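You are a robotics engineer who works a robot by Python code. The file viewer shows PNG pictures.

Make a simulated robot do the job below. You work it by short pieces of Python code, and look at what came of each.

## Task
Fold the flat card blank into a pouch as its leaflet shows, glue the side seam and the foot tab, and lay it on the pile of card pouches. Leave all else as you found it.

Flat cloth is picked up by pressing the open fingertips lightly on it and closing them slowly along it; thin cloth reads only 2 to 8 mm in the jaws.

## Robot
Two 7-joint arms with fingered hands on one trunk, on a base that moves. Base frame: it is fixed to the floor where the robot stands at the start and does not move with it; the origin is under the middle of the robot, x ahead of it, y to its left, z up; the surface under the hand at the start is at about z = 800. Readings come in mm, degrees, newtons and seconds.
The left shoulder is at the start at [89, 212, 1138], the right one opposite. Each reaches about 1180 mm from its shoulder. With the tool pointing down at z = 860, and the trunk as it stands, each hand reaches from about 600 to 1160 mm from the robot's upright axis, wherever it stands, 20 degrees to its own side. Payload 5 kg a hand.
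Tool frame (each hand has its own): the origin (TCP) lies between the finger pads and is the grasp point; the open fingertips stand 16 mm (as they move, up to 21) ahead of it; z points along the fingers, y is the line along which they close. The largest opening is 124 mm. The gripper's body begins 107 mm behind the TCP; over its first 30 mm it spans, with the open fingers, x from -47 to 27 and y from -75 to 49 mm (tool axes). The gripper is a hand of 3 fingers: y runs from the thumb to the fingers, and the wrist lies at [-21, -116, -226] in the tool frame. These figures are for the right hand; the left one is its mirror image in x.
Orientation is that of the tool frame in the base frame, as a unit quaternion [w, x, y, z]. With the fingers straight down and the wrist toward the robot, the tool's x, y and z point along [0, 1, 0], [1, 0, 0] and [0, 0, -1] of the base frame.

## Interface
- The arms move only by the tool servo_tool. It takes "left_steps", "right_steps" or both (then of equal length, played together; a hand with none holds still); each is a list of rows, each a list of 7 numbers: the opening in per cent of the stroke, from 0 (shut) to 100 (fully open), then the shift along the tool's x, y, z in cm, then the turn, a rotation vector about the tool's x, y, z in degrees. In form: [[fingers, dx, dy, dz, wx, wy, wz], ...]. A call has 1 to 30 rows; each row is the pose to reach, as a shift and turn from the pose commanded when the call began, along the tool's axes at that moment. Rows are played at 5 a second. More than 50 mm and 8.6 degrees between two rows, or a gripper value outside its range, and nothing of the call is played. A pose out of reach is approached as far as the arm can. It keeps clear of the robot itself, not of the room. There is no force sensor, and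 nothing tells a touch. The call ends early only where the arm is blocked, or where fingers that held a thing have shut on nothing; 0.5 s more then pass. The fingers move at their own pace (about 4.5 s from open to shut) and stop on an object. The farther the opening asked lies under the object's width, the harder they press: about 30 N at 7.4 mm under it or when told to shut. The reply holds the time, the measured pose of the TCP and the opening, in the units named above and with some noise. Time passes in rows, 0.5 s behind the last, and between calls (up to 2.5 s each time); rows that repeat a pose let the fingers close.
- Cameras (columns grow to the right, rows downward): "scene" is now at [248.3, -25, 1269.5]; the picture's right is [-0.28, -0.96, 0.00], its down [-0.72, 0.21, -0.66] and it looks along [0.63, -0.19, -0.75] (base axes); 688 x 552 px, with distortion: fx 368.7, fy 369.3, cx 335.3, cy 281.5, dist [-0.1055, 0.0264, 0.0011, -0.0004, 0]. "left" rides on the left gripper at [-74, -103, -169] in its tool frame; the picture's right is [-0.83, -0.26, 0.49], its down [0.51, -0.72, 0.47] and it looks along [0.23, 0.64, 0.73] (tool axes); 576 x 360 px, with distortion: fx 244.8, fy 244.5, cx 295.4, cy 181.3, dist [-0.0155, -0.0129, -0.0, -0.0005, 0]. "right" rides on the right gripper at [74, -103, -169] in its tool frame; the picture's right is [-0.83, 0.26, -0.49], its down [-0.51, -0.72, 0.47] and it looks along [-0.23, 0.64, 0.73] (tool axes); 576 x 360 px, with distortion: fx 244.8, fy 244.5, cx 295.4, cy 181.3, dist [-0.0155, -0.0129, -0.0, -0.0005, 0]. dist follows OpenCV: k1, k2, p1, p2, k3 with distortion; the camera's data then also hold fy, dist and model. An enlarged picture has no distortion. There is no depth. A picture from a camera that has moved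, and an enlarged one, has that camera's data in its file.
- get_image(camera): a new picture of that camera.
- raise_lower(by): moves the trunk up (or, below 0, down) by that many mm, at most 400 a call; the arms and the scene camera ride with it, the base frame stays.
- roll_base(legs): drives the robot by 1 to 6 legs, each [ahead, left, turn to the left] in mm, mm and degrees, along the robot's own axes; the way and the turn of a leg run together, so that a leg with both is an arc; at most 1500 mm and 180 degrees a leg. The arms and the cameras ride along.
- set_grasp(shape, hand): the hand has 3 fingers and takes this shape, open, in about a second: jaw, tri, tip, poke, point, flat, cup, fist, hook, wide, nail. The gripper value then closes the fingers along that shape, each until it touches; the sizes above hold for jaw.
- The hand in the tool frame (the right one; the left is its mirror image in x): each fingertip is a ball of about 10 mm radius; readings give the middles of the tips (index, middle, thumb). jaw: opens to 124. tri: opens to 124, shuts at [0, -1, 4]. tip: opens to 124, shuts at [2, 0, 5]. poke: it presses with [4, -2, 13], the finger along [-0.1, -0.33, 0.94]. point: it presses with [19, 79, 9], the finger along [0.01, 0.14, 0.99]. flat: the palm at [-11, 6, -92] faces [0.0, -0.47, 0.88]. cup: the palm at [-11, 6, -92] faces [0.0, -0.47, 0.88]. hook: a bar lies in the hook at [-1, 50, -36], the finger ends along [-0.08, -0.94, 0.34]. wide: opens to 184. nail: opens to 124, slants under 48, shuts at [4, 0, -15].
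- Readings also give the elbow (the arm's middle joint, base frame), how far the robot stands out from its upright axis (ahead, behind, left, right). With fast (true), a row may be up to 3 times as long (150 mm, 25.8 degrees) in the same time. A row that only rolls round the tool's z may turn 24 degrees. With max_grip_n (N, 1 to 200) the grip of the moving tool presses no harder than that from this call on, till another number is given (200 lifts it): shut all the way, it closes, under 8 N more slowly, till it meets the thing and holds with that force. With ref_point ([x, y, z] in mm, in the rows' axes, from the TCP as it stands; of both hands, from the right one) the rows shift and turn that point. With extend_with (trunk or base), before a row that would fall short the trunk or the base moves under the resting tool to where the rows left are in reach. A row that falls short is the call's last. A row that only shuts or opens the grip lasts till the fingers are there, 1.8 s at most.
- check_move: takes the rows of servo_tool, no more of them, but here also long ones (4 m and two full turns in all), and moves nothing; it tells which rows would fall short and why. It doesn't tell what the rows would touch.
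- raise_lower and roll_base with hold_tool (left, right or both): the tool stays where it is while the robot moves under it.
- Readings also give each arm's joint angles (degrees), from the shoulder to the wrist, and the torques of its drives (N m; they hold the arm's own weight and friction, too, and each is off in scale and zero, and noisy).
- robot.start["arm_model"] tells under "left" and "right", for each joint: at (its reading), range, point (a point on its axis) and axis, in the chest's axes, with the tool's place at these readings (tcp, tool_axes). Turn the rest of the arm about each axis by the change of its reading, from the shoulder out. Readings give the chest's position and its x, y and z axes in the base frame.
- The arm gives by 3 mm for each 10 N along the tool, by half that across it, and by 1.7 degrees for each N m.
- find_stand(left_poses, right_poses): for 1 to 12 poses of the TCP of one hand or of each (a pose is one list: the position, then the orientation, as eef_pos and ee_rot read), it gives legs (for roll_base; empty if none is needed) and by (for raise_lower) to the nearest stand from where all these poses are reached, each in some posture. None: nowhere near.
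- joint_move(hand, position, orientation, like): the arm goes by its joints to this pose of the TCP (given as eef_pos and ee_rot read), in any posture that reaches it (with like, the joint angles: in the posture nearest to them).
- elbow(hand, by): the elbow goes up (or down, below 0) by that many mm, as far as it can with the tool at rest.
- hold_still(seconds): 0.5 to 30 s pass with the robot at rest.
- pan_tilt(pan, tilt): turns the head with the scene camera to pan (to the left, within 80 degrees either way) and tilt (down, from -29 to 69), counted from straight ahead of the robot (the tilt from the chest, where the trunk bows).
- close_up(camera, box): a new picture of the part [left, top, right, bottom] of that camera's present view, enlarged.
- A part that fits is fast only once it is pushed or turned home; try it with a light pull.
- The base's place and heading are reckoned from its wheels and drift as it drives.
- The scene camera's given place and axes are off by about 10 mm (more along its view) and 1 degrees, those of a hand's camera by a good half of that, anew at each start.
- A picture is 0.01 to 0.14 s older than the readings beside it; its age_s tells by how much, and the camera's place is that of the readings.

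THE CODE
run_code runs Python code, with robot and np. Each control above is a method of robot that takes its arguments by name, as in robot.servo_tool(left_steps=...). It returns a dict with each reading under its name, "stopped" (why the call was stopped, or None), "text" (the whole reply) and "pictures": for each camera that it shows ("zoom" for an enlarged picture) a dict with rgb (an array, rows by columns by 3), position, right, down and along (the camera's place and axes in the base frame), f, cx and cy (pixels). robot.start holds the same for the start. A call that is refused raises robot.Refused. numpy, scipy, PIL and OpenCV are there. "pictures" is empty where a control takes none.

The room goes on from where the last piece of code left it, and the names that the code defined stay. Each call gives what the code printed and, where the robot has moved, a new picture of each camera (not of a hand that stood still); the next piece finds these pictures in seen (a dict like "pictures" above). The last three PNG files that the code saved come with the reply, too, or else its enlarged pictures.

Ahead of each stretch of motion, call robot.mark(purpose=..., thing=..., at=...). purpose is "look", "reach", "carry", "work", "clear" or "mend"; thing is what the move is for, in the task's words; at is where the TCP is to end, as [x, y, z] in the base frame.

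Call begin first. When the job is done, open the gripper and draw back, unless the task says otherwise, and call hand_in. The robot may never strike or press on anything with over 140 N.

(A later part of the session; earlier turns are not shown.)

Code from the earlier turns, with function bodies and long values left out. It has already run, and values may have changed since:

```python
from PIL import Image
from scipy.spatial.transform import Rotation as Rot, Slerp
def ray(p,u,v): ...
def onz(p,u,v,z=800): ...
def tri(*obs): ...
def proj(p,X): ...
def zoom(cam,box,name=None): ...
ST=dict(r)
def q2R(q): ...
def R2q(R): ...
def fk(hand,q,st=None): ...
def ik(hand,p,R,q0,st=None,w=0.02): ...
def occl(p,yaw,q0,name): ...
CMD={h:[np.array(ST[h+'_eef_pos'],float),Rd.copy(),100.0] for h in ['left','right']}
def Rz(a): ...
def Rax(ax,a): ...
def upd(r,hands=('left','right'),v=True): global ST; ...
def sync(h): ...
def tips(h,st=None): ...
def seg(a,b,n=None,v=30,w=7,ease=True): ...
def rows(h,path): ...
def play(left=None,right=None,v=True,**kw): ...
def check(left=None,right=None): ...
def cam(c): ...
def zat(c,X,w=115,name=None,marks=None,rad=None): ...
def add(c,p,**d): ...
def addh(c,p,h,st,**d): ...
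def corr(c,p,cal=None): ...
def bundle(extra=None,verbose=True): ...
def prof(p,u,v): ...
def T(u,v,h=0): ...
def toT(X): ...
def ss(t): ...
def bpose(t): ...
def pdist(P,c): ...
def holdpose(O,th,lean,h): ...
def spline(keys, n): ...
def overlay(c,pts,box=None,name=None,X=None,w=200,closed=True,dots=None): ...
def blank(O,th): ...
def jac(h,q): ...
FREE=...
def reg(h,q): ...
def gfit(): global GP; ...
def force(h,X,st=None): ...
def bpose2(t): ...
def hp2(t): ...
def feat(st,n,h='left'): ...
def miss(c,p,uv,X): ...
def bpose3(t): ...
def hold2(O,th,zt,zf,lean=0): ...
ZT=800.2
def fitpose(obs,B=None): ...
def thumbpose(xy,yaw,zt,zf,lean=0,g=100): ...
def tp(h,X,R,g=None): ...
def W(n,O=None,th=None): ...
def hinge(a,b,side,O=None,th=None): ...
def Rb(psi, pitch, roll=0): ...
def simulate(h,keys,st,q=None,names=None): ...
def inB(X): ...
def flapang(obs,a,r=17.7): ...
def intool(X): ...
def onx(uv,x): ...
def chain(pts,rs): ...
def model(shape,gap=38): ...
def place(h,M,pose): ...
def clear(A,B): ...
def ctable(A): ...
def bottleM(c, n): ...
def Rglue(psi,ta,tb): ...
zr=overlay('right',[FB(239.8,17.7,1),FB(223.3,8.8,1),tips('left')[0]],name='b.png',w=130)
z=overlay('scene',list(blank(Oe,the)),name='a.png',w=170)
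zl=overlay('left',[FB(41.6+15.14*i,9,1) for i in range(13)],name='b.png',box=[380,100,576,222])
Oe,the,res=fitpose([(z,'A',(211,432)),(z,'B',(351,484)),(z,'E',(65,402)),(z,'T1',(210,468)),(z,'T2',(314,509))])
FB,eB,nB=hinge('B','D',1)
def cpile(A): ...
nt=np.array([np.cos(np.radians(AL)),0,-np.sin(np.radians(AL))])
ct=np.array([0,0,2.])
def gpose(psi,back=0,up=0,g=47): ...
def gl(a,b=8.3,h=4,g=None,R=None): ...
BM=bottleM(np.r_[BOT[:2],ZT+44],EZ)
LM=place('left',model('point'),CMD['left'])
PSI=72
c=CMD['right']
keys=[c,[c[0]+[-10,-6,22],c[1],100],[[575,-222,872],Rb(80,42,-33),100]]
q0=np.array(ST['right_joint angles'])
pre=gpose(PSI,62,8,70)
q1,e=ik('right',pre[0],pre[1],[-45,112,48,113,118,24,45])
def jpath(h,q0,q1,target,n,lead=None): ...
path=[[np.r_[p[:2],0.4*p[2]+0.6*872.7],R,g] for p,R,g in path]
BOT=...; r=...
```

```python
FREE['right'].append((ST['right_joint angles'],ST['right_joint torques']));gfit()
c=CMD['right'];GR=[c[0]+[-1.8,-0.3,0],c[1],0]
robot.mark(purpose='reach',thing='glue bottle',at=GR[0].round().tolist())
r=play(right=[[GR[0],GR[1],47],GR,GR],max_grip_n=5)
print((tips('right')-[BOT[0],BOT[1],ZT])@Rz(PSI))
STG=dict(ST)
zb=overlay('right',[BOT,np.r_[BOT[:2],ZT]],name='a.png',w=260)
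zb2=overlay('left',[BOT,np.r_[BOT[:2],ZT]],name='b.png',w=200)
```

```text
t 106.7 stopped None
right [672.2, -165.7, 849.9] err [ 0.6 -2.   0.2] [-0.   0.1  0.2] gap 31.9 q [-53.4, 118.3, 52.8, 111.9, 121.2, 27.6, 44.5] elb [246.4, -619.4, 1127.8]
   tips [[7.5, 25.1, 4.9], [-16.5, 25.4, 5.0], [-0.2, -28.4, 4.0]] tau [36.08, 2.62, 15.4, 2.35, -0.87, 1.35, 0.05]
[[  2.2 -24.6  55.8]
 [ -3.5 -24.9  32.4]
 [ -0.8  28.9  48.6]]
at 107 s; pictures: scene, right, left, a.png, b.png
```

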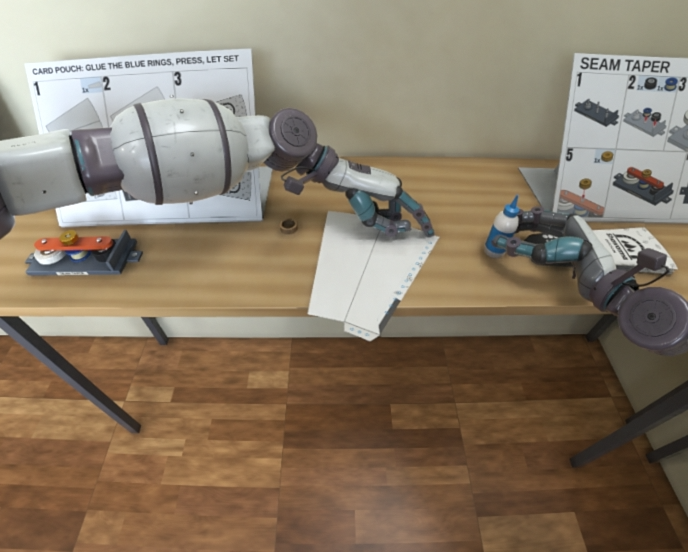

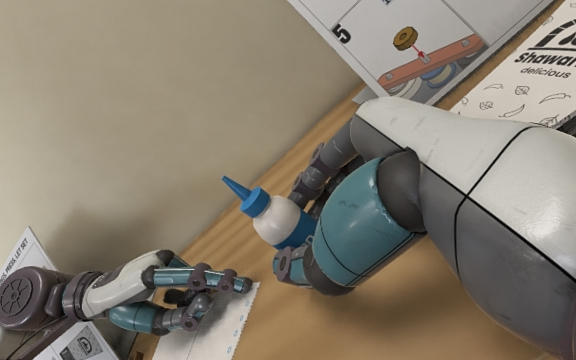

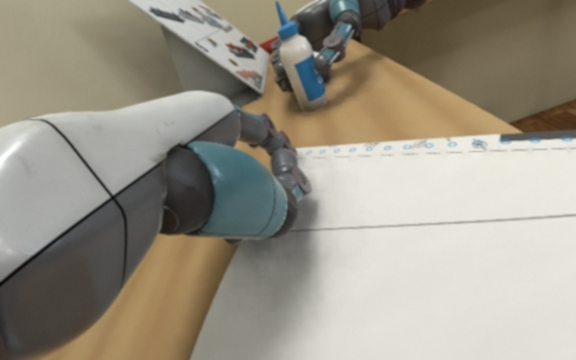

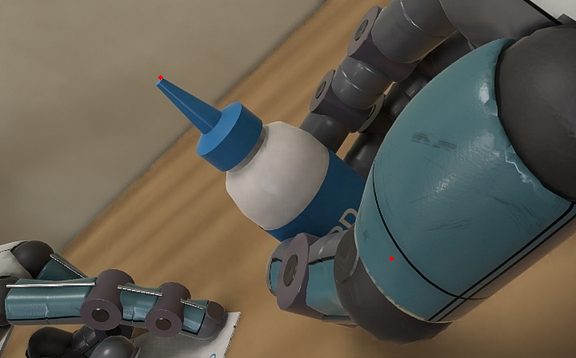

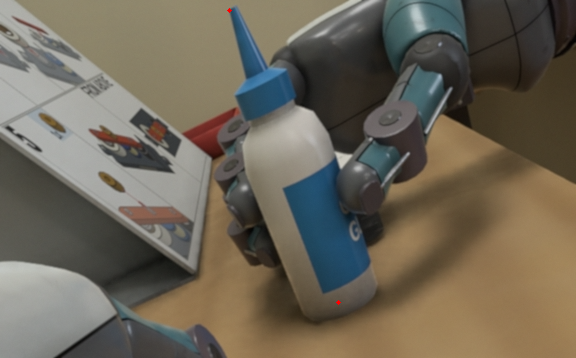

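```python
NT=q2R(STG['right_ee_rot']).T@(tri((zb,160,79),(zb2,234,8))[0]-STG['right_eef_pos']);print(NT)
RG=Rglue(26,-24,22)
c=CMD['right']
keys=[c,[c[0]+[-4,2,35],c[1],0],[[590,-95,915],Rb(PSI-30,45,-85),0],gl(42,8.8,22)]
path=spline(keys,None)
q=np.array(ST['right_joint angles'])
for p in path:
    q,e=ik('right',p[0],p[1],q);H=place('right',model('jaw'),p);Bm=place('right',bottleM(ct-nt*5,nt),p)
    print(p[0],q,round(e,1),round(ctable(H)),round(ctable(Bm)),round(clear(np.vstack([H,Bm]),LM)),inB(p[0]+p[1]@NT))
check(right=path)
```

```text
[ 73.1  -1.1 -15. ]
[ 670.4 -163.2  863.9] [-51.5 117.8  52.2 113.4 124.   27.4  42.5] 0.0 37 12 95 [ 260.7 -102.3  137.9]
[ 668.9 -162.4  879.1] [-49.5 117.2  51.6 114.6 126.3  26.7  40.9] 0.0 52 27 99 [ 259.  -102.1  153.2]
[ 666.7 -161.2  886. ] [-48.1 117.   50.9 115.3 127.2  26.6  38.9] 0.0 60 34 100 [ 255.  -100.6  160. ]
[ 664.  -159.5  889.7] [-46.5 117.1  49.7 115.9 127.3  26.9  34.9] 0.0 65 38 102 [247.1 -96.8 163.1]
[ 660.5 -157.1  893.3] [-44.8 117.2  48.3 116.6 127.5  27.4  30.5] 0.0 71 42 102 [237.9 -92.5 165.7]
[ 656.4 -154.   896.9] [-43.  117.4  46.7 117.5 127.7  28.   25.7] 0.0 77 46 103 [227.5 -87.6 167.6]
[ 651.5 -150.1  900.3] [-41.  117.8  45.  118.4 128.1  28.8  20.6] 0.0 79 50 104 [216.  -82.3 168.5]
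[ 646.1 -145.6  903.4] [-38.9 118.3  43.2 119.5 128.5  29.7  15.1] 0.0 80 54 104 [203.4 -76.7 168.5]
[ 640.  -140.4  906.2] [-36.8 118.9  41.2 120.8 129.1  30.8   9.3] 0.0 81 59 103 [190.1 -70.8 167.3]
[ 633.3 -134.5  908.6] [-34.7 119.7  39.2 122.1 129.6  32.1   3.3] 0.0 81 63 103 [176.2 -64.7 164.9]
[ 626.3 -128.2  910.7] [-32.5 120.8  37.1 123.5 130.2  33.6  -2.8] 0.0 81 67 103 [161.9 -58.8 161.3]
[ 618.9 -121.6  912.3] [-30.4 122.1  34.9 124.9 130.9  35.2  -9. ] 0.0 81 71 103 [147.7 -53.  156.6]
[ 611.4 -114.7  913.5] [-28.5 123.6  32.8 126.4 131.5  37.1 -15.2] 0.0 81 75 103 [133.8 -47.6 150.8]
[ 603.9 -107.8  914.4] [-26.6 125.3  30.8 127.9 132.1  39.  -21.4] 0.0 81 79 103 [120.5 -42.7 144.1]
[ 596.6 -101.1  914.9] [-24.9 127.3  28.9 129.3 132.7  41.1 -27.5] 0.0 81 83 103 [108.1 -38.5 136.5]
[589.6 -94.7 915. ] [-23.5 129.4  27.1 130.8 133.3  43.5 -33.6] 0.0 80 86 103 [ 97.  -35.  128.4]
[582.8 -88.4 914.8] [-24.  131.6  26.2 132.8 134.4  49.9 -40.9] 0.0 80 90 105 [ 87.9 -30.1 119.6]
[576.1 -82.1 914.1] [-25.1 133.7  25.7 134.4 134.8  56.1 -47.9] 0.0 79 93 107 [ 79.7 -25.4 110.4]
[569.4 -75.7 913. ] [-26.7 135.9  25.5 135.8 134.7  62.1 -54.7] 0.0 78 90 109 [ 72.6 -21.  101. ]
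[562.9 -69.4 911.5] [-28.6 138.1  25.5 136.8 134.2  67.8 -61.2] 0.0 76 86 112 [ 66.4 -16.8  91.5]
[556.5 -63.2 909.7] [-30.6 140.3  25.6 137.5 133.2  73.2 -67.6] 0.0 75 82 115 [ 61.2 -13.   82.2]
[550.3 -57.2 907.6] [-32.8 142.5  25.6 137.8 132.   78.2 -73.8] 0.0 74 74 118 [56.8 -9.4 73.1]
[544.4 -51.3 905.2] [-34.9 144.6  25.7 137.9 130.6  82.7 -79.7] 0.0 72 65 121 [53.2 -6.1 64.5]
[538.7 -45.6 902.7] [-37.3 146.   26.3 137.7 128.9  86.1 -85.8] 0.0 71 58 125 [50.3 -3.2 56.4]
[533.4 -40.2 900. ] [-40.4 146.   27.9 137.4 126.6  87.7 -92.5] 0.0 68 50 128 [47.9 -0.5 48.9]
[528.4 -35.2 897.3] [-43.2 146.   29.5 136.9 124.3  88.9 -98.7] 0.0 66 44 129 [46.1  1.9 42. ]
[523.9 -30.5 894.6] [ -45.8  146.    30.8  136.3  122.    89.6 -104.2] 0.0 64 38 129 [44.6  4.  35.9]
[519.7 -26.2 892.1] [ -48.2  146.    32.   135.6  119.9   90.1 -109. ] 0.0 63 33 130 [43.5  5.9 30.5]
[516.1 -22.5 889.7] [ -50.2  146.    33.   135.   117.9   90.2 -113.2] 0.0 61 28 131 [42.7  7.5 25.9]
[513.  -19.2 887.5] [ -51.8  146.    33.8  134.4  116.2   90.3 -116.7] 0.0 60 25 132 [42.   8.8 22. ]
every row is in reach
right fingertips at the last pose, as now bent (base frame): [[516.0, 6.0, 892.0], [517.0, -6.0, 913.0], [519.0, -45.0, 873.0]]
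at 107 s; pictures: scene
```

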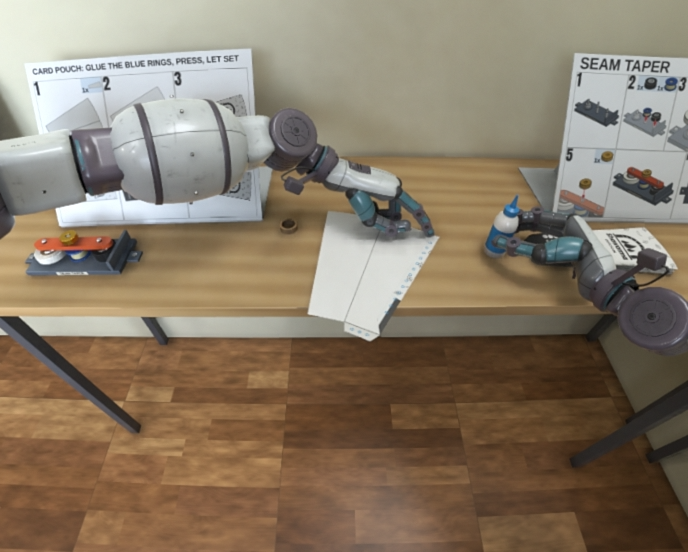

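```python
robot.mark(purpose='carry',thing='glue bottle',at=path[-1][0].round().tolist())
PATH_B=path
r=play(right=path)
def ntip(): return np.array(ST['right_eef_pos'])+q2R(ST['right_ee_rot'])@NT
RINGS=[41.6+15.2*i for i in range(13)]
def look3(X,pts,ws=(115,96,130)):
    global z,zr,zl
    z=overlay('scene',pts,name='a.png',X=X,w=ws[0]);zr=overlay('right',pts,name='b.png',X=X,w=ws[1]);zl=overlay('left',pts,name='c.png',X=X,w=ws[2])
look3(ntip(),[ntip()]+[FB(a,8.8,0.8) for a in RINGS[:4]])
```

```text
t 113.2 stopped None
right [513.4, -21.3, 885.9] err [ 0.4 -2.1 -1.6] [ 0.1  0.  -0.2] gap 30.4 q [-56.0, 141.4, 39.0, 134.1, 114.2, 85.0, -118.8] elb [382.1, -491.6, 1111.9]
   tips [[7.5, 24.3, 5.5], [-16.0, 23.9, 5.1], [-1.2, -29.5, 4.3]] tau [36.55, -0.26, 11.77, 6.22, -2.28, 1.19, 0.3]
at 113 s; pictures: scene, right, a.png, b.png, c.png
```

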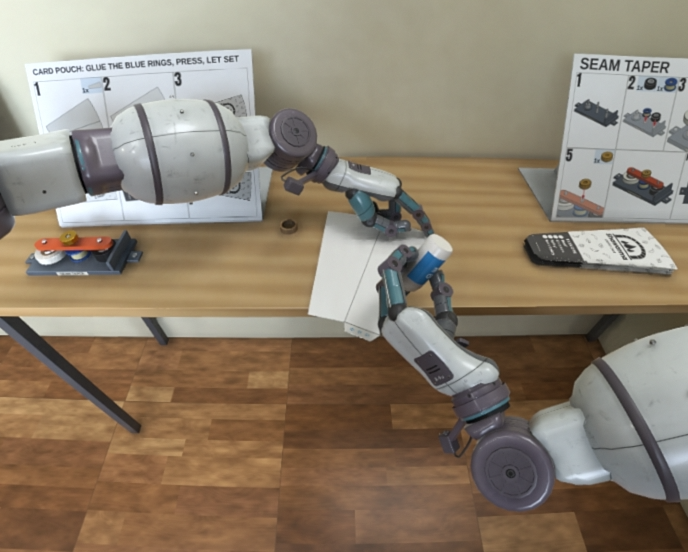

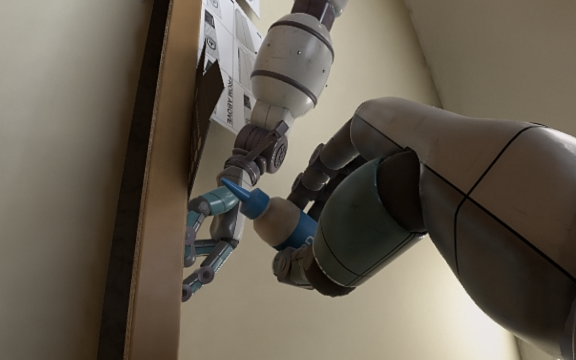

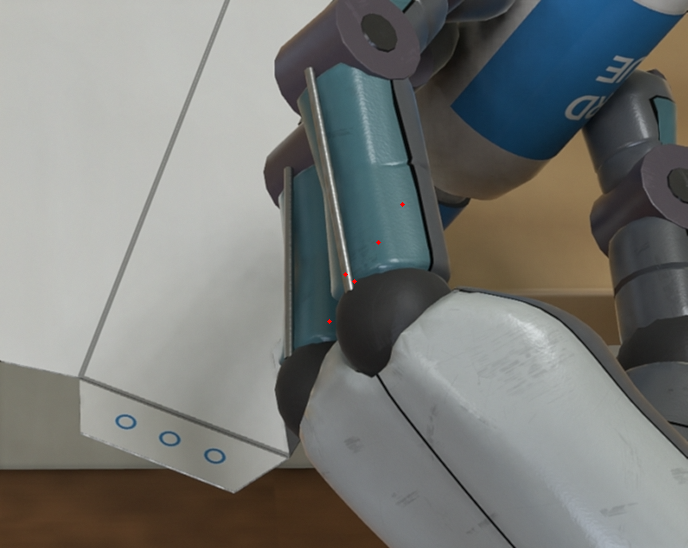

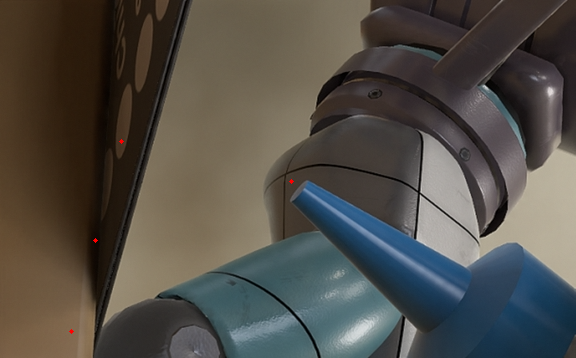

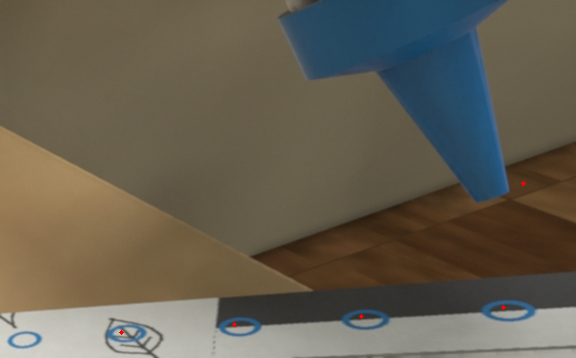

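```python
X,e=tri((zr,299,191),(zl,492,196));print(inB(X),e,inB(ntip()))
NT=q2R(ST['right_ee_rot']).T@(X-ST['right_eef_pos']);print(NT)
print([inB(onz(zl,*uv,801.3))[:2] for uv in [(509,310),(365,319),(240,326),(25,339)]])
path=seg(CMD['right'],gl(41.3,9.8,4.5),n=4)
robot.mark(purpose='work',thing='side seam',at=path[-1][0].round().tolist())
r=play(right=path);print(inB(ntip()))
look3(ntip(),[ntip()]+[FB(a,8.8,0.8) for a in RINGS[:4]])
```

```text
[47.5 11.9 22.7] [0.8, 0.8] [43.1  7.2 20.5]
[72.6  2.4 -9. ]
[array([41.1,  9.6]), array([56.4,  9.6]), array([71.3,  9.3]), array([101.4,   9.1])]
t 114.3 stopped None
right [507.4, -23.7, 867.5] err [ 0.5 -2.5 -0.2] [ 0.2  0.  -0.1] gap 30.4 q [-58.3, 141.9, 38.4, 132.9, 112.2, 85.9, -118.8] elb [382.5, -493.4, 1095.2]
   tips [[7.5, 24.3, 5.5], [-16.0, 23.9, 5.1], [-1.2, -29.5, 4.3]] tau [34.08, 1.46, 10.29, 6.31, -1.82, 0.78, 0.44]
[42.5  7.8  4.4]
at 114 s; pictures: scene, right, a.png, b.png, c.png
```

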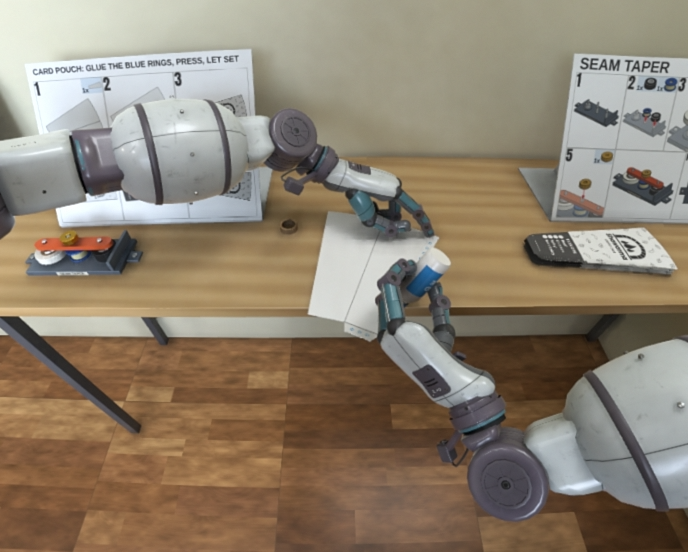

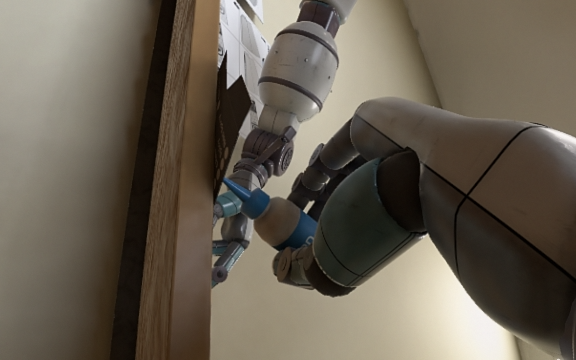

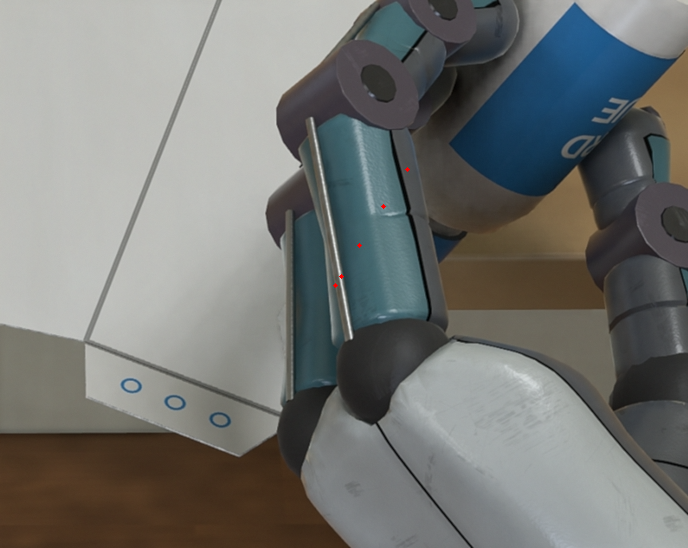

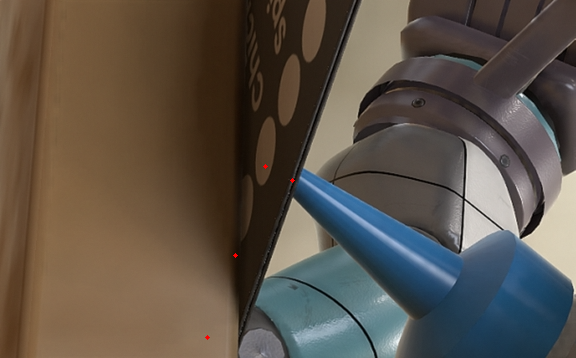

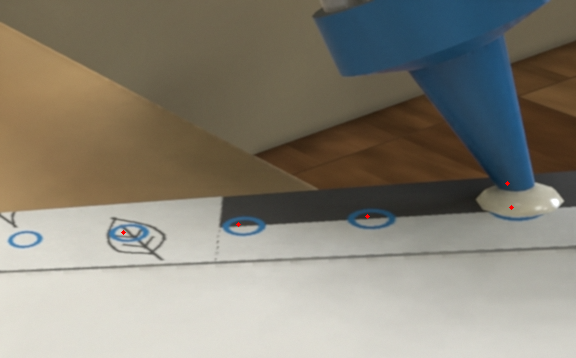

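```python
def dots(idx,h=4.3,da=0,db=0,dw=1):
    o=[]
    for i in idx:
        a=41.2+15.15*i+da;b=10.3-0.12*i+db
        R=Rglue(26-9*i/12,-24,22+3*i/12);Rm=Rglue(26-9*(i-.5)/12,-24,22+3*(i-.5)/12)
        o+=[gl(a-7.6,b,h+0.7,R=Rm)]+[gl(a,b,h,R=R)]*(1+dw)
    return o
path=dots([1,2,3],da=0.5,dw=2)[:-2]
robot.mark(purpose='work',thing='side seam',at=path[-1][0].round().tolist())
r=play(right=path);print(inB(ntip()))
zl=overlay('left',[ntip()],name='c.png',box=[400,70,576,180])
```

```text
t 116.7 stopped None
right [550.6, -36.9, 866.8] err [ 0.6 -1.1 -0.6] [ 0.  -0.1  0.1] gap 30.3 q [-56.4, 140.8, 39.5, 129.3, 115.0, 83.5, -114.8] elb [379.8, -496.7, 1109.5]
   tips [[7.5, 24.3, 5.5], [-16.0, 23.9, 5.1], [0.6, -30.4, 3.4]] tau [37.96, 0.67, 12.06, 5.57, -2.01, 1.18, 0.3]
[88.1  9.1  3.8]
at 117 s; pictures: scene, right, c.png
```

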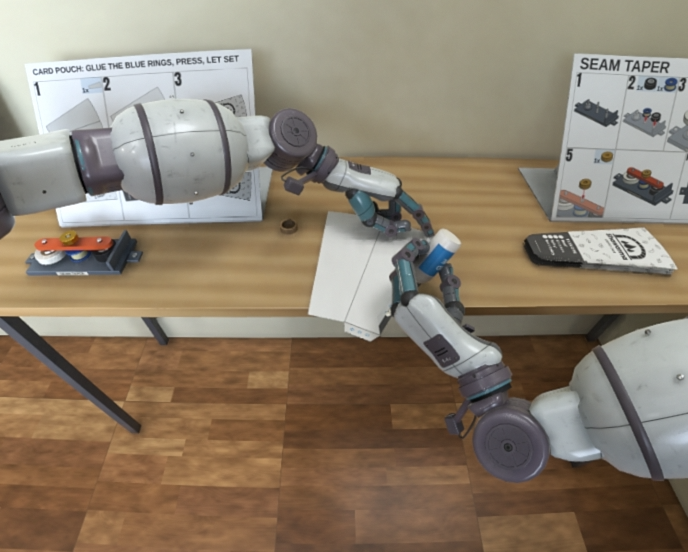

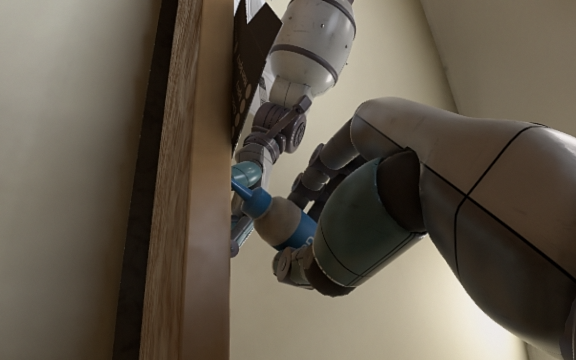

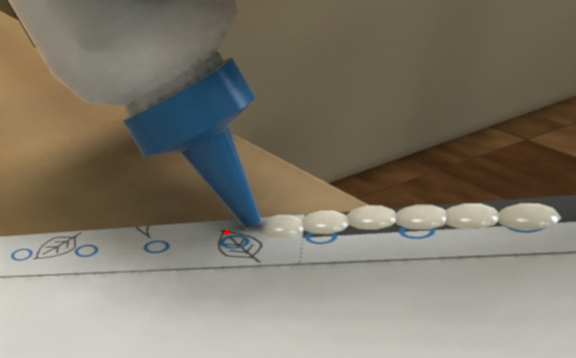

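```python
for zz in [801.4,802.4]:
    print([inB(onz(zl,*uv,zz))[:2] for uv in [(529,215),(472,215),(421,217),(372,217),(325,221),(283,226)]])
print('rings',[inB(onz(zl,*uv,801.3))[:2] for uv in [(417,233),(321,238),(235,242),(157,246),(86,250),(21,255)]])
for zz in [802,803,804,805]: print(inB(onz(zl,251,229,zz)))
zr=overlay('right',[ntip()],name='b.png',box=[200,150,340,290])
```

```text
[array([40.3,  6.7]), array([47.8,  5.4]), array([55.1,  4.8]), array([62.5,  3.5]), array([70.2,  3.7]), array([77.5,  4.5])]
[array([40.7,  8.1]), array([48.2,  6.8]), array([55.5,  6.2]), array([62.8,  4.9]), array([70.4,  5.1]), array([77.6,  5.9])]
rings [array([56.4, 10.2]), array([71.4,  9.8]), array([86.3,  9.3]), array([101.4,   8.9]), array([116.6,   8.6]), array([131.9,   9. ])]
[83.3  5.6  1.5]
[83.4  7.   2.5]
[83.5  8.4  3.5]
[83.6  9.8  4.5]
at 117 s; pictures: b.png
```

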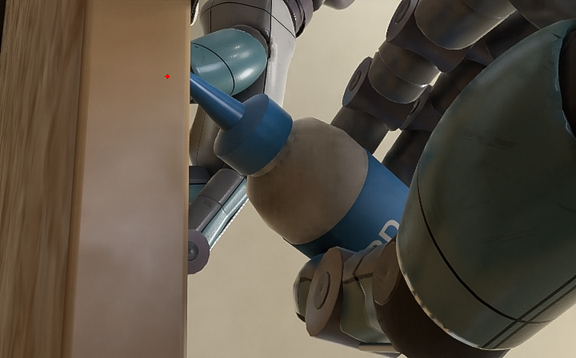

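```python
def gline(a,db,h,da):
    i=(a-41.2)/15.15
    return gl(a+da,10.3-0.12*i+db,h,R=Rglue(26-9*i/12,-24,22+3*i/12))
path=[gline(a,3.0,5.3,4.5) for a in np.linspace(84,150,15)]
robot.mark(purpose='work',thing='side seam',at=path[-1][0].round().tolist())
r=play(right=path);print(inB(ntip()))
zl=overlay('left',[ntip()],name='c.png',box=[330,80,506,190])
```

```text
t 120.0 stopped None
right [615.3, -57.8, 866.7] err [ 1.2 -2.8 -1.4] [ 0.1  0.3 -0. ] gap 30.4 q [-54.2, 140.3, 41.3, 123.5, 119.7, 79.7, -109.7] elb [377.3, -499.1, 1124.4]
   tips [[7.5, 24.3, 5.5], [-16.0, 23.9, 5.1], [0.6, -30.4, 3.4]] tau [40.29, 0.26, 12.84, 4.39, -2.02, 1.29, 0.27]
[156.2  10.1   4. ]
at 120 s; pictures: scene, right, c.png
```

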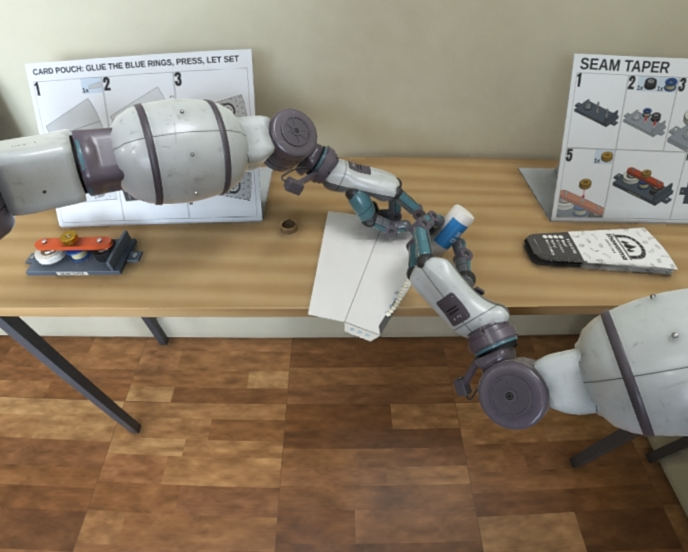

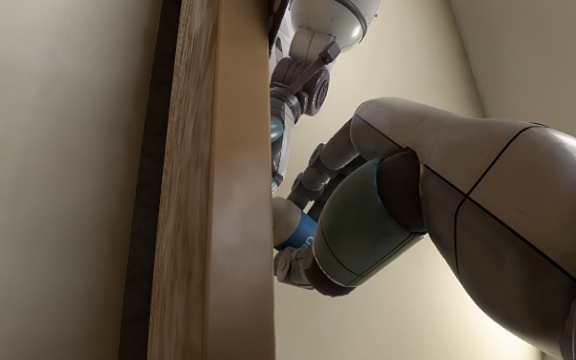

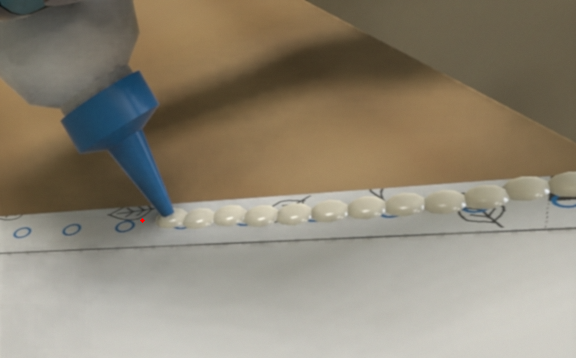

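```python
print([inB(onz(zl,*uv,802.4))[:2] for uv in [(486,197),(445,201),(404,204),(367,208),(329,210),(293,213),(261,215),(231,215),(200,217),(173,218)]])
Xn=onz(zl,168,213,804);print(inB(Xn))
NT0=NT.copy();NT=q2R(ST['right_ee_rot']).T@(Xn-ST['right_eef_pos']);print(NT0,NT)
gc=np.array([-2,-2,3.]);nn=(NT-gc)/np.linalg.norm(NT-gc);BMT=bottleM(NT-nn*80,nn)
LM=place('left',model('point'),[np.array(ST['left_eef_pos']),q2R(ST['left_ee_rot'])])
for psi,ta,tb in [(17,-24,25),(14,-18,29),(12,-15,30),(10,-18,32)]:
    p=gl(224,7.5,3.5,R=Rglue(psi,ta,tb));H=place('right',model('jaw'),p);print(psi,ta,tb,ctable(H),clear(H,LM),clear(place('right',BMT,p),LM),np.degrees(np.arccos(-(p[1]@nn)[2])))
print(inB(CMD['right'][0]+CMD['right'][1]@NT))
```

```text
[array([84.6,  7.7]), array([91.7,  8.1]), array([99.1,  8.2]), array([106.1,   8.8]), array([113.7,   8.6]), array([121.2,   8.8]), array([128.2,   8.7]), array([135.1,   7.9]), array([142.5,   7.8]), array([149.3,   7.4])]
[150.3   7.3   3.5]
[72.6  2.4 -9. ] [ 72.6   1.3 -15.5]
17 -24 25 19.656740363824618 15.218481710005541 5.457590823167255 34.966109518307256
14 -18 29 17.965671023319942 19.530505009369442 6.2269720724669035 35.03742103158394
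12 -15 30 14.213571644570763 20.64361719212274 6.452913532251653 34.831150342221044
10 -18 32 18.007923088786697 20.812452162756514 6.392319834475941 37.45834439349121
[148.6   9.6   4.8]
at 120 s; pictures: none, as the robot has not moved
```

```python
end=gl(223.5,9.8,4.8,R=Rglue(15,-21,27))
path=seg(CMD['right'],end,n=15,ease=False)+[end]+[gl(221,8,12,R=end[1]),gl(216,2,25,R=end[1]),gl(210,-6,36,R=end[1])]
robot.mark(purpose='work',thing='side seam',at=end[0].round().tolist())
r=play(right=path);print(inB(ntip()))
zl=overlay('left',[ntip()],name='c.png',box=[275,95,451,205])
z=overlay('scene',[FB(a,8.8,0.8) for a in RINGS],name='a.png',w=150)
```

```text
t 124.3 stopped None
right [663.2, -91.9, 898.8] err [ 0.8 -0.5 -0.1] [-0.4  0.2  0.3] gap 30.4 q [-51.3, 138.3, 43.2, 120.9, 124.3, 78.6, -109.0] elb [369.3, -511.3, 1144.0]
   tips [[7.5, 24.3, 5.5], [-16.0, 23.9, 5.1], [0.6, -30.4, 3.4]] tau [40.8, 2.58, 13.96, 3.12, -2.02, 1.42, 0.31]
[210.7  -6.9  35.6]
at 124 s; pictures: scene, right, c.png, a.png
```

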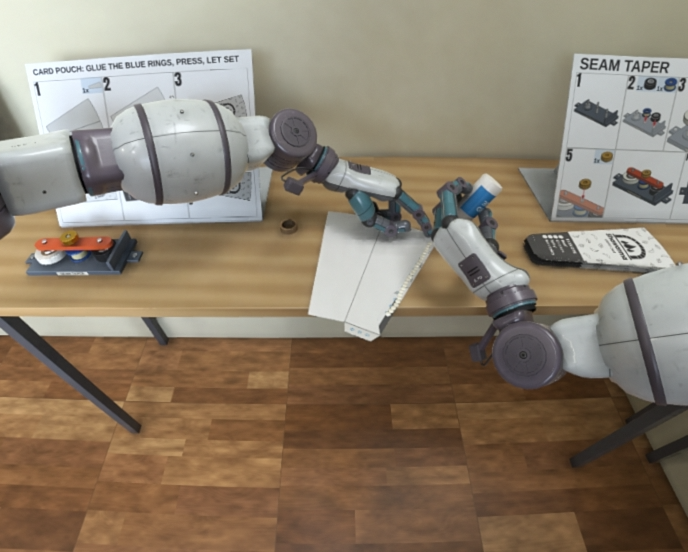

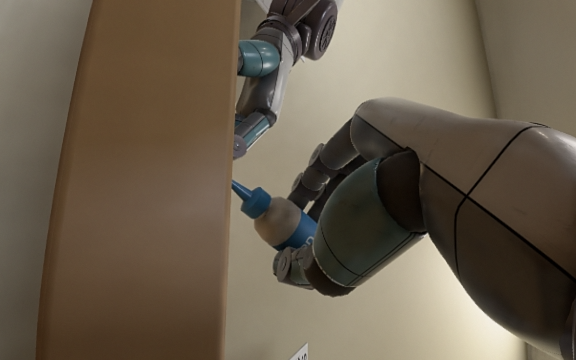

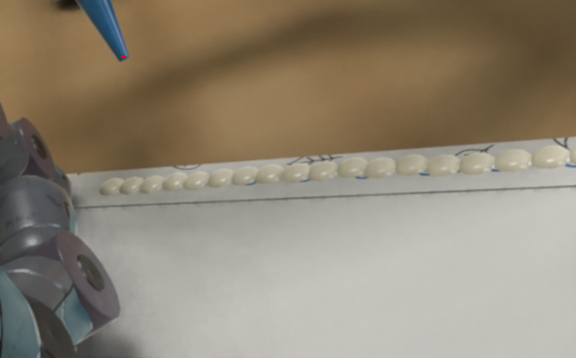

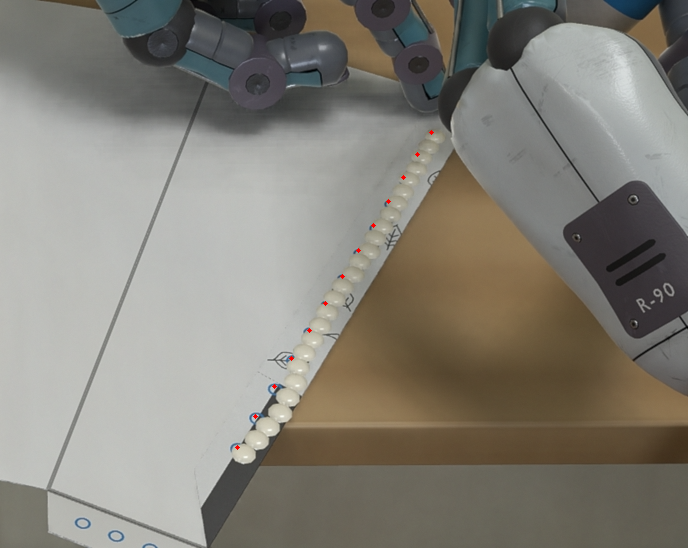

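```python
TR=[onz(z,*uv,802.9) for uv in [(82,523),(116,536)]];print([(X-Oe)@Rz(the) for X in TR],[inB(X) for X in TR])
RT=Rglue(40,-22,20)
def gt(w,h,s=-9.3): return [Oe+Rz(the)@[s,w,2.7+h]-RT@NT,RT,0]
R3_=Rglue(28,-22,22)
path=spline([CMD['right'],gl(140,5,32,R=Rglue(21,-22,24)),gl(72,13.5,16,R=R3_)],8)
check(right=path+[gt(-12,2),gt(12,2)])
robot.mark(purpose='mend',thing='side seam',at=path[-1][0].round().tolist())
r=play(right=path);print(inB(ntip()))
look3(ntip(),[ntip()]+[FB(a,9.8,0.8) for a in RINGS[:4]])
```

```text
[array([-9.1, 11.8,  2.7]), array([-9.2, -0.4,  2.7])] [array([-13.6,  39.1,   2.4]), array([-12.4,  27. ,   2.4])]
every row is in reach
right fingertips at the last pose, as now bent (base frame): [[467.0, 51.0, 874.0], [467.0, 40.0, 895.0], [483.0, 3.0, 856.0]]
t 126.3 stopped None
right [540.7, -27.1, 880.1] err [-0.7 -1.6 -0.6] [-0.1  0.2  0.1] gap 28.2 q [-55.4, 141.1, 38.4, 129.3, 110.7, 82.9, -114.5] elb [380.3, -494.0, 1114.4]
   tips [[7.5, 24.3, 5.5], [-14.9, 24.0, 5.3], [-0.5, -29.3, 4.3]] tau [38.21, 1.03, 12.05, 5.53, -2.05, 1.22, 0.34]
[71.7 11.6 15.4]
at 126 s; pictures: scene, right, left, a.png, b.png, c.png
```

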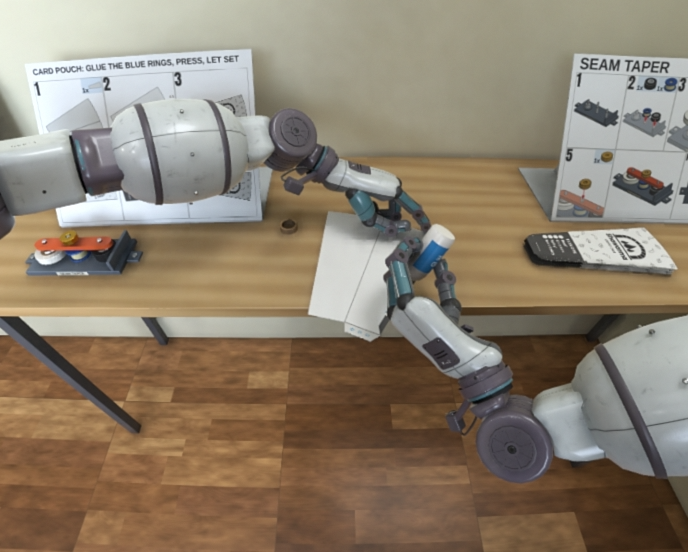

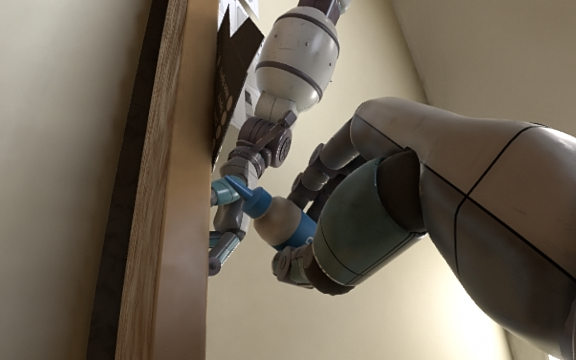

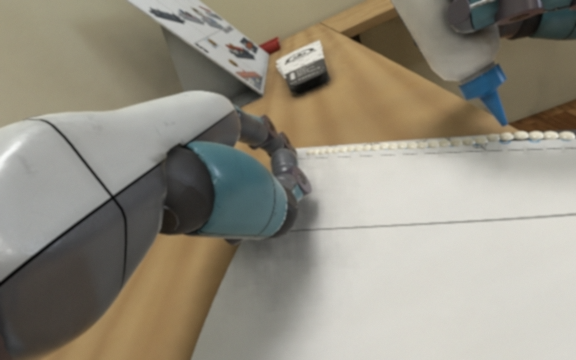

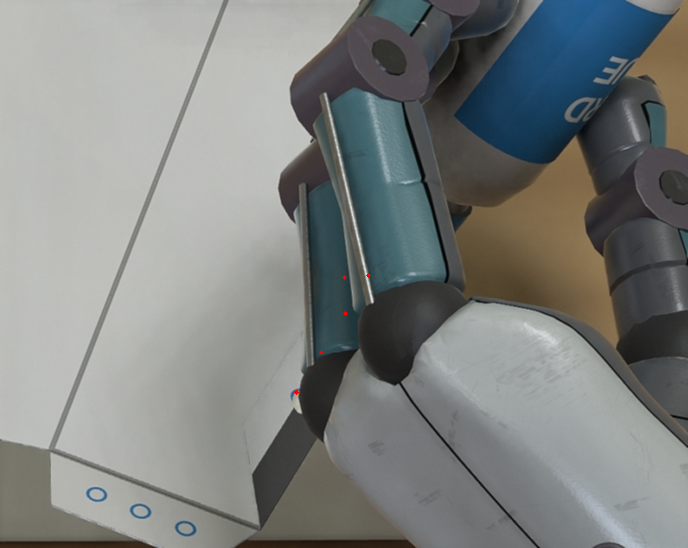

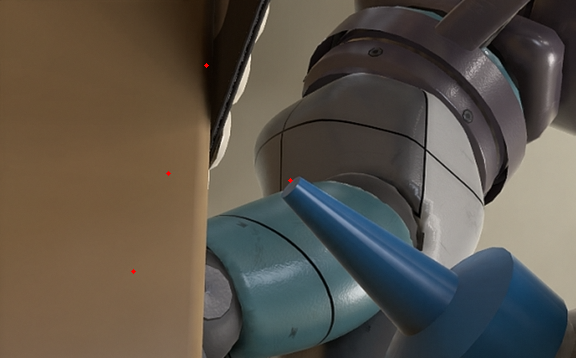

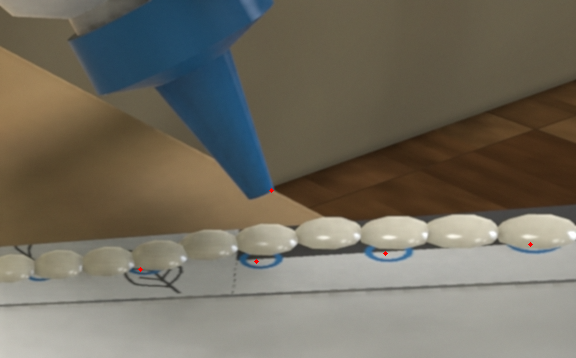

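```python
X,e=tri((zr,292,187),(zl,260,194));print(inB(X),e,inB(ntip()))
NT=q2R(ST['right_ee_rot']).T@(X-ST['right_eef_pos']);print(NT)
path=[gl(*a,R=R3_) for a in [(72,13.6,10),(72,13.6,4.4),(72,13.6,4.2),(72,13.6,4.2),(68,13.6,4.2),(64,13.6,4.2),(60,13.6,4.2),(56,13.6,4.2),(55,13.6,4.2),(55,13.6,4.2),(54,13.6,13),(48,13.6,22)]]
robot.mark(purpose='mend',thing='side seam',at=path[-3][0].round().tolist())
r=play(right=path,v=False)
path=seg(CMD['right'],gt(-12,16),n=5)
robot.mark(purpose='carry',thing='glue bottle',at=path[-1][0].round().tolist())
r=play(right=path);print((ntip()-Oe)@Rz(the))
look3(ntip(),[ntip()]+[Oe+Rz(the)@[-9.2,w,2.7] for w in [-12.4,-0.3,11.8]])
zl=overlay('left',[ntip()],name='c.png',box=[440,90,576,175])
```

```text
[73.1 12.8 16.1] [0.4, 0.4] [71.7 11.6 15.4]
[ 72.3   1.9 -13.6]
t 130.6 stopped None
right [462.8, 1.6, 883.0] err [ 0.  -1.4  0.2] [ 0.2  0.1 -0.1] gap 32.0 q [-59.4, 140.0, 37.0, 132.2, 96.0, 80.4, -115.7] elb [371.9, -502.9, 1087.8]
   tips [[8.5, 23.8, 5.5], [-14.9, 24.0, 5.3], [-1.4, -30.1, 3.6]] tau [34.82, -0.31, 10.87, 7.15, -1.98, 1.37, 0.27]
[ -9.1 -13.   19. ]
at 131 s; pictures: scene, right, a.png, b.png, c.png
```

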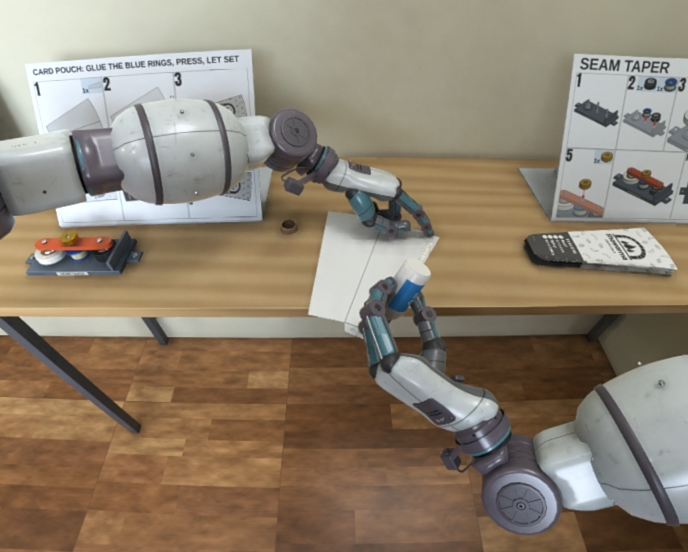

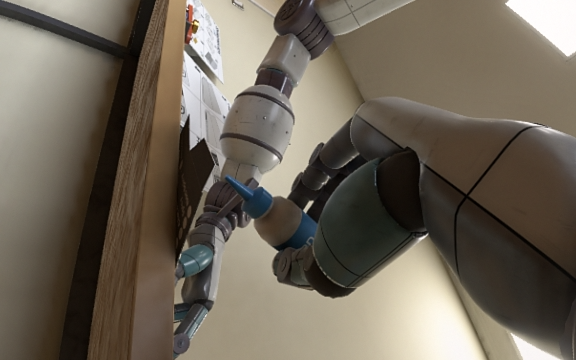

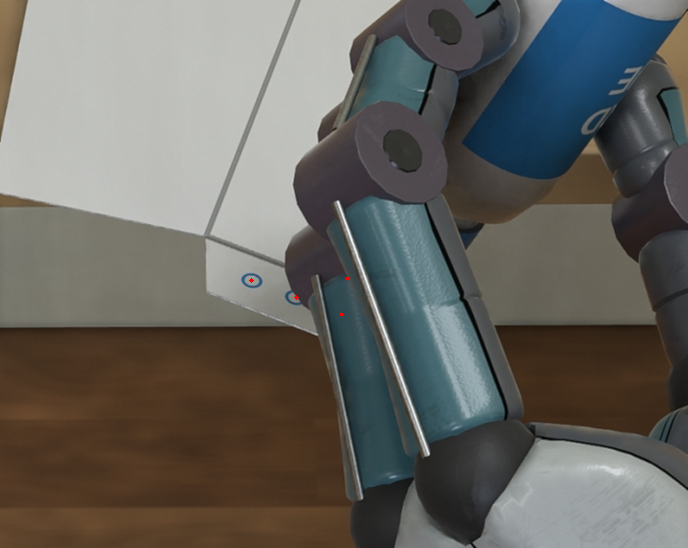

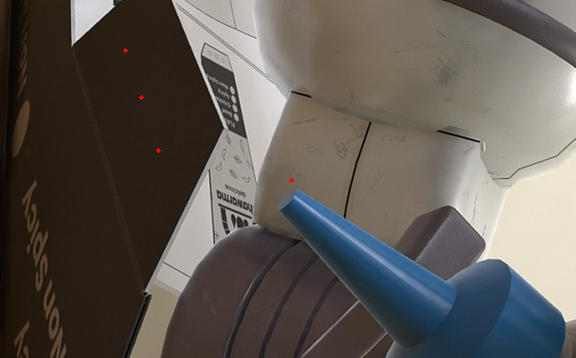

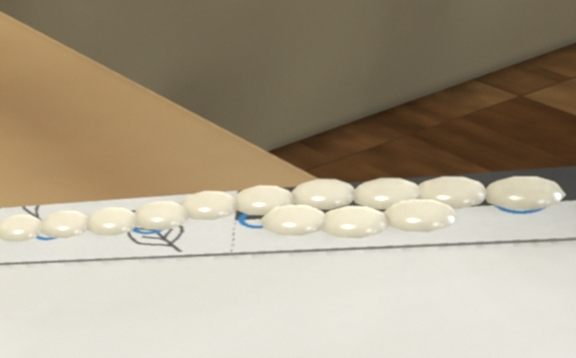

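```python
for n,uv in [('B',(143,293)),('T2',(224,128)),('A',(73,47))]: print(n,proj(zr,W(n)),miss('right',zr['raw'],uv,W(n))@Rz(the))
print('nozzle',miss('right',zr['raw'],(287,199),ntip())@Rz(the), ray(zr,287,199)[1]@Rz(the),ray(zr,287,199)[1]@q2R(ST['right_ee_rot']))
print(miss('right',zr['raw'],(287,199),ntip())@q2R(ST['right_ee_rot']))
```

```text
B [137.8 293. ] [-0.2 -0.1  0.5]
T2 [213.7 126.3] [-0.2 -0.3  1. ]
A [68.3 42.7] [ 0.3 -0.3  0.7]
nozzle [ 2.1 -1.2 -0. ] [0.5 0.8 0.4] [0.  0.6 0.8]
[-0.8 -1.9  1.3]
at 131 s; pictures: none, as the robot has not moved
```

```python
NT=NT+[-0.6,0,3.6]
path=[gt(-11.5,9),gt(-11.5,3.4),gt(-11.5,3.0),gt(-11.5,3.0),gt(-11.5,3.0)]+[gt(w,3.2) for w in np.linspace(-8,14,7)]+[gt(14,3.2)]*2+[gt(13,13,-8),gt(8,28,-2)]
robot.mark(purpose='work',thing='foot tab',at=path[-3][0].round().tolist())
r=play(right=path,v=False)
MID=[np.array([590,-95,920.]),Rb(PSI-30,45,-85),0]
full=spline([CMD['right'],MID,[GR[0]+[-3,2,22],GR[1],0]],None)
q=np.array(ST['right_joint angles'])
for p in full[::3]+full[-1:]:
    q,e=ik('right',p[0],p[1],q);print(q,round(e,1),round(ctable(place('right',BMT,p))))
robot.mark(purpose='carry',thing='glue bottle',at=GR[0].round().tolist())
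r=play(right=full[:9])
z=overlay('scene',[Oe+Rz(the)@[-9.2,w,2.7] for w in [-12.4,-0.3,11.8]],name='a.png',w=115)
zr=overlay('right',[Oe+Rz(the)@[-9.2,w,2.7] for w in [-12.4,-0.3,11.8]],name='b.png',w=150)
```

```text
[ -58.4  140.6   39.6  133.1  100.4   78.8 -114.3] 0.0 51
[ -55.4  136.6   40.6  135.1  106.3   75.6 -103.6] 0.0 59
[-51.1 131.2  42.1 136.7 114.6  69.1 -90. ] 0.0 73
[-45.9 125.3  43.9 136.7 124.6  58.3 -74.9] 0.0 89
[-40.9 120.3  46.2 134.2 135.2  43.9 -60.5] 0.0 95
[-40.3 116.9  49.9 129.4 142.1  31.1 -45.7] 0.0 85
[-47.5 114.3  57.1 125.  140.2  26.7 -26.8] 0.0 71
[-55.1 113.1  63.9 120.9 138.1  23.6  -8.8] 0.0 55
[-62.1 112.9  69.8 117.7 136.3  21.5   6.9] 0.0 39
[-65.  113.5  71.2 115.2 133.5  20.9  21.5] 0.0 26
[-65.  114.1  70.1 114.1 131.5  21.2  29.8] 0.0 20
t 136.3 stopped None
right [538.6, -47.0, 916.0] err [ 1.3 -1.4  0.8] [ 0.1 -0.2  0.2] gap 30.8 q [-46.5, 127.8, 41.9, 136.5, 120.5, 62.9, -78.7] elb [306.3, -574.7, 1164.1]
   tips [[9.1, 23.9, 4.7], [-14.9, 24.0, 5.3], [0.3, -29.8, 4.8]] tau [33.29, 3.8, 12.79, 5.11, -1.95, 1.3, 0.33]
at 136 s; pictures: scene, right, left, a.png, b.png
```

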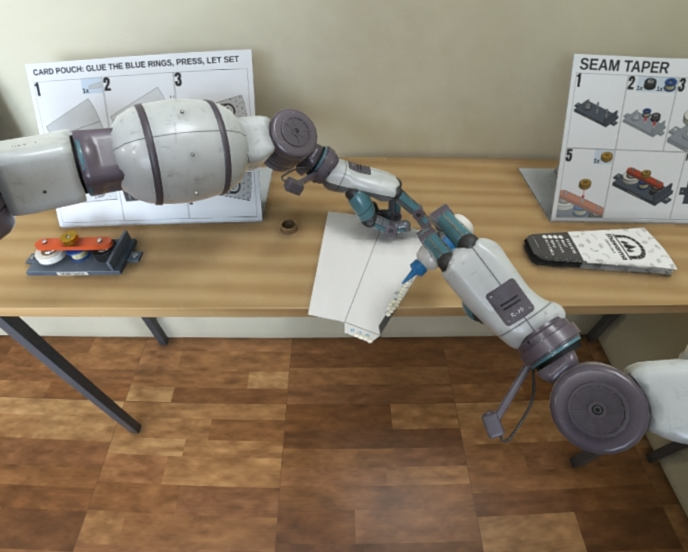

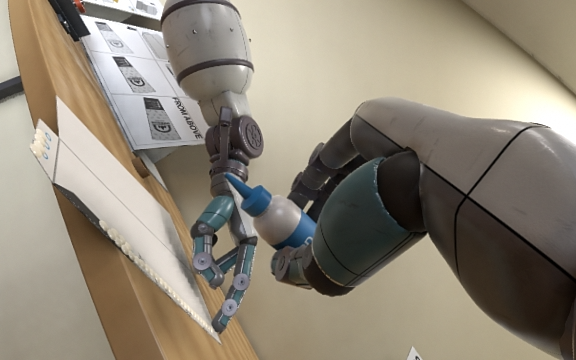

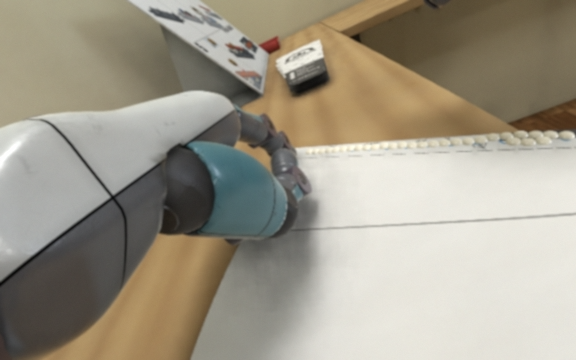

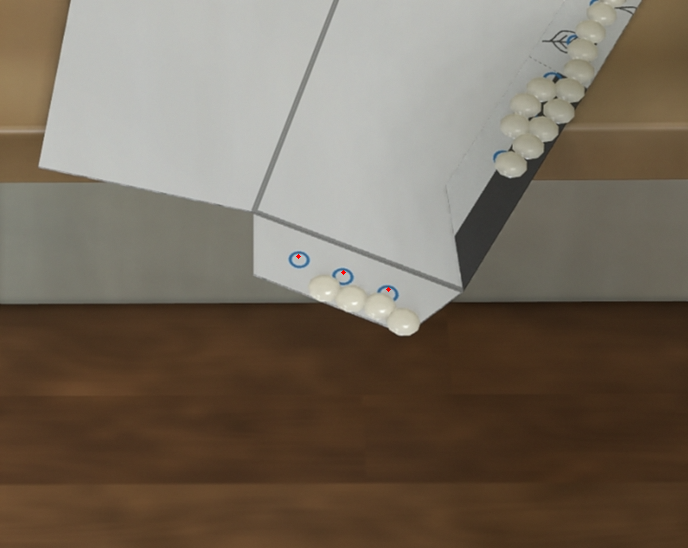

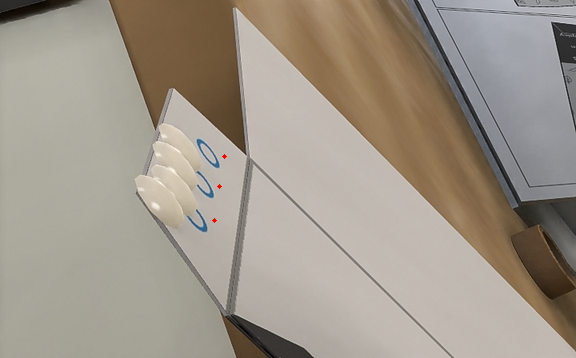

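```python
print([((onz(z,*uv,804.8)-Oe)@Rz(the))[:2] for uv in [(403,321),(379,306),(350,298),(324,289)]])
zs_=overlay('scene',[ntip()],name='c.png',w=115);zr_=overlay('right',[ntip()],name='d.png',w=96)
Image.fromarray(np.hstack([zs_['im'][100:458],zr_['im'][:358]])).save('c.png');STn=dict(ST)
path=seg(CMD['right'],gt(-12+7,16,s=-9.3+6.8),n=8)
robot.mark(purpose='mend',thing='foot tab',at=path[-1][0].round().tolist())
r=play(right=path);print((ntip()-Oe)@Rz(the))
zr0=zr
zr=overlay('right',[ntip()]+[Oe+Rz(the)@[-9.2,w,2.7] for w in [-12.4,-0.3,11.8]],X=ntip(),name='b.png',w=96)
import os;os.remove('d.png')
```

```text
[array([-17.5, -19.4]), array([-15.9, -12.5]), array([-16.7,  -5.1]), array([-16.9,   1.8])]
t 138.4 stopped None
right [468.0, 6.4, 880.2] err [ 0.6 -1.3 -1.6] [-0.1 -0.1 -0.2] gap 29.5 q [-59.6, 140.5, 37.8, 131.6, 96.7, 79.9, -115.7] elb [375.0, -498.4, 1086.8]
   tips [[9.1, 23.9, 4.7], [-14.9, 24.0, 5.3], [0.1, -30.1, 4.4]] tau [35.89, -1.45, 11.08, 7.24, -1.98, 1.41, 0.29]
[-1.4 -6.1 17.1]
at 138 s; pictures: scene, right, left, c.png, b.png
```

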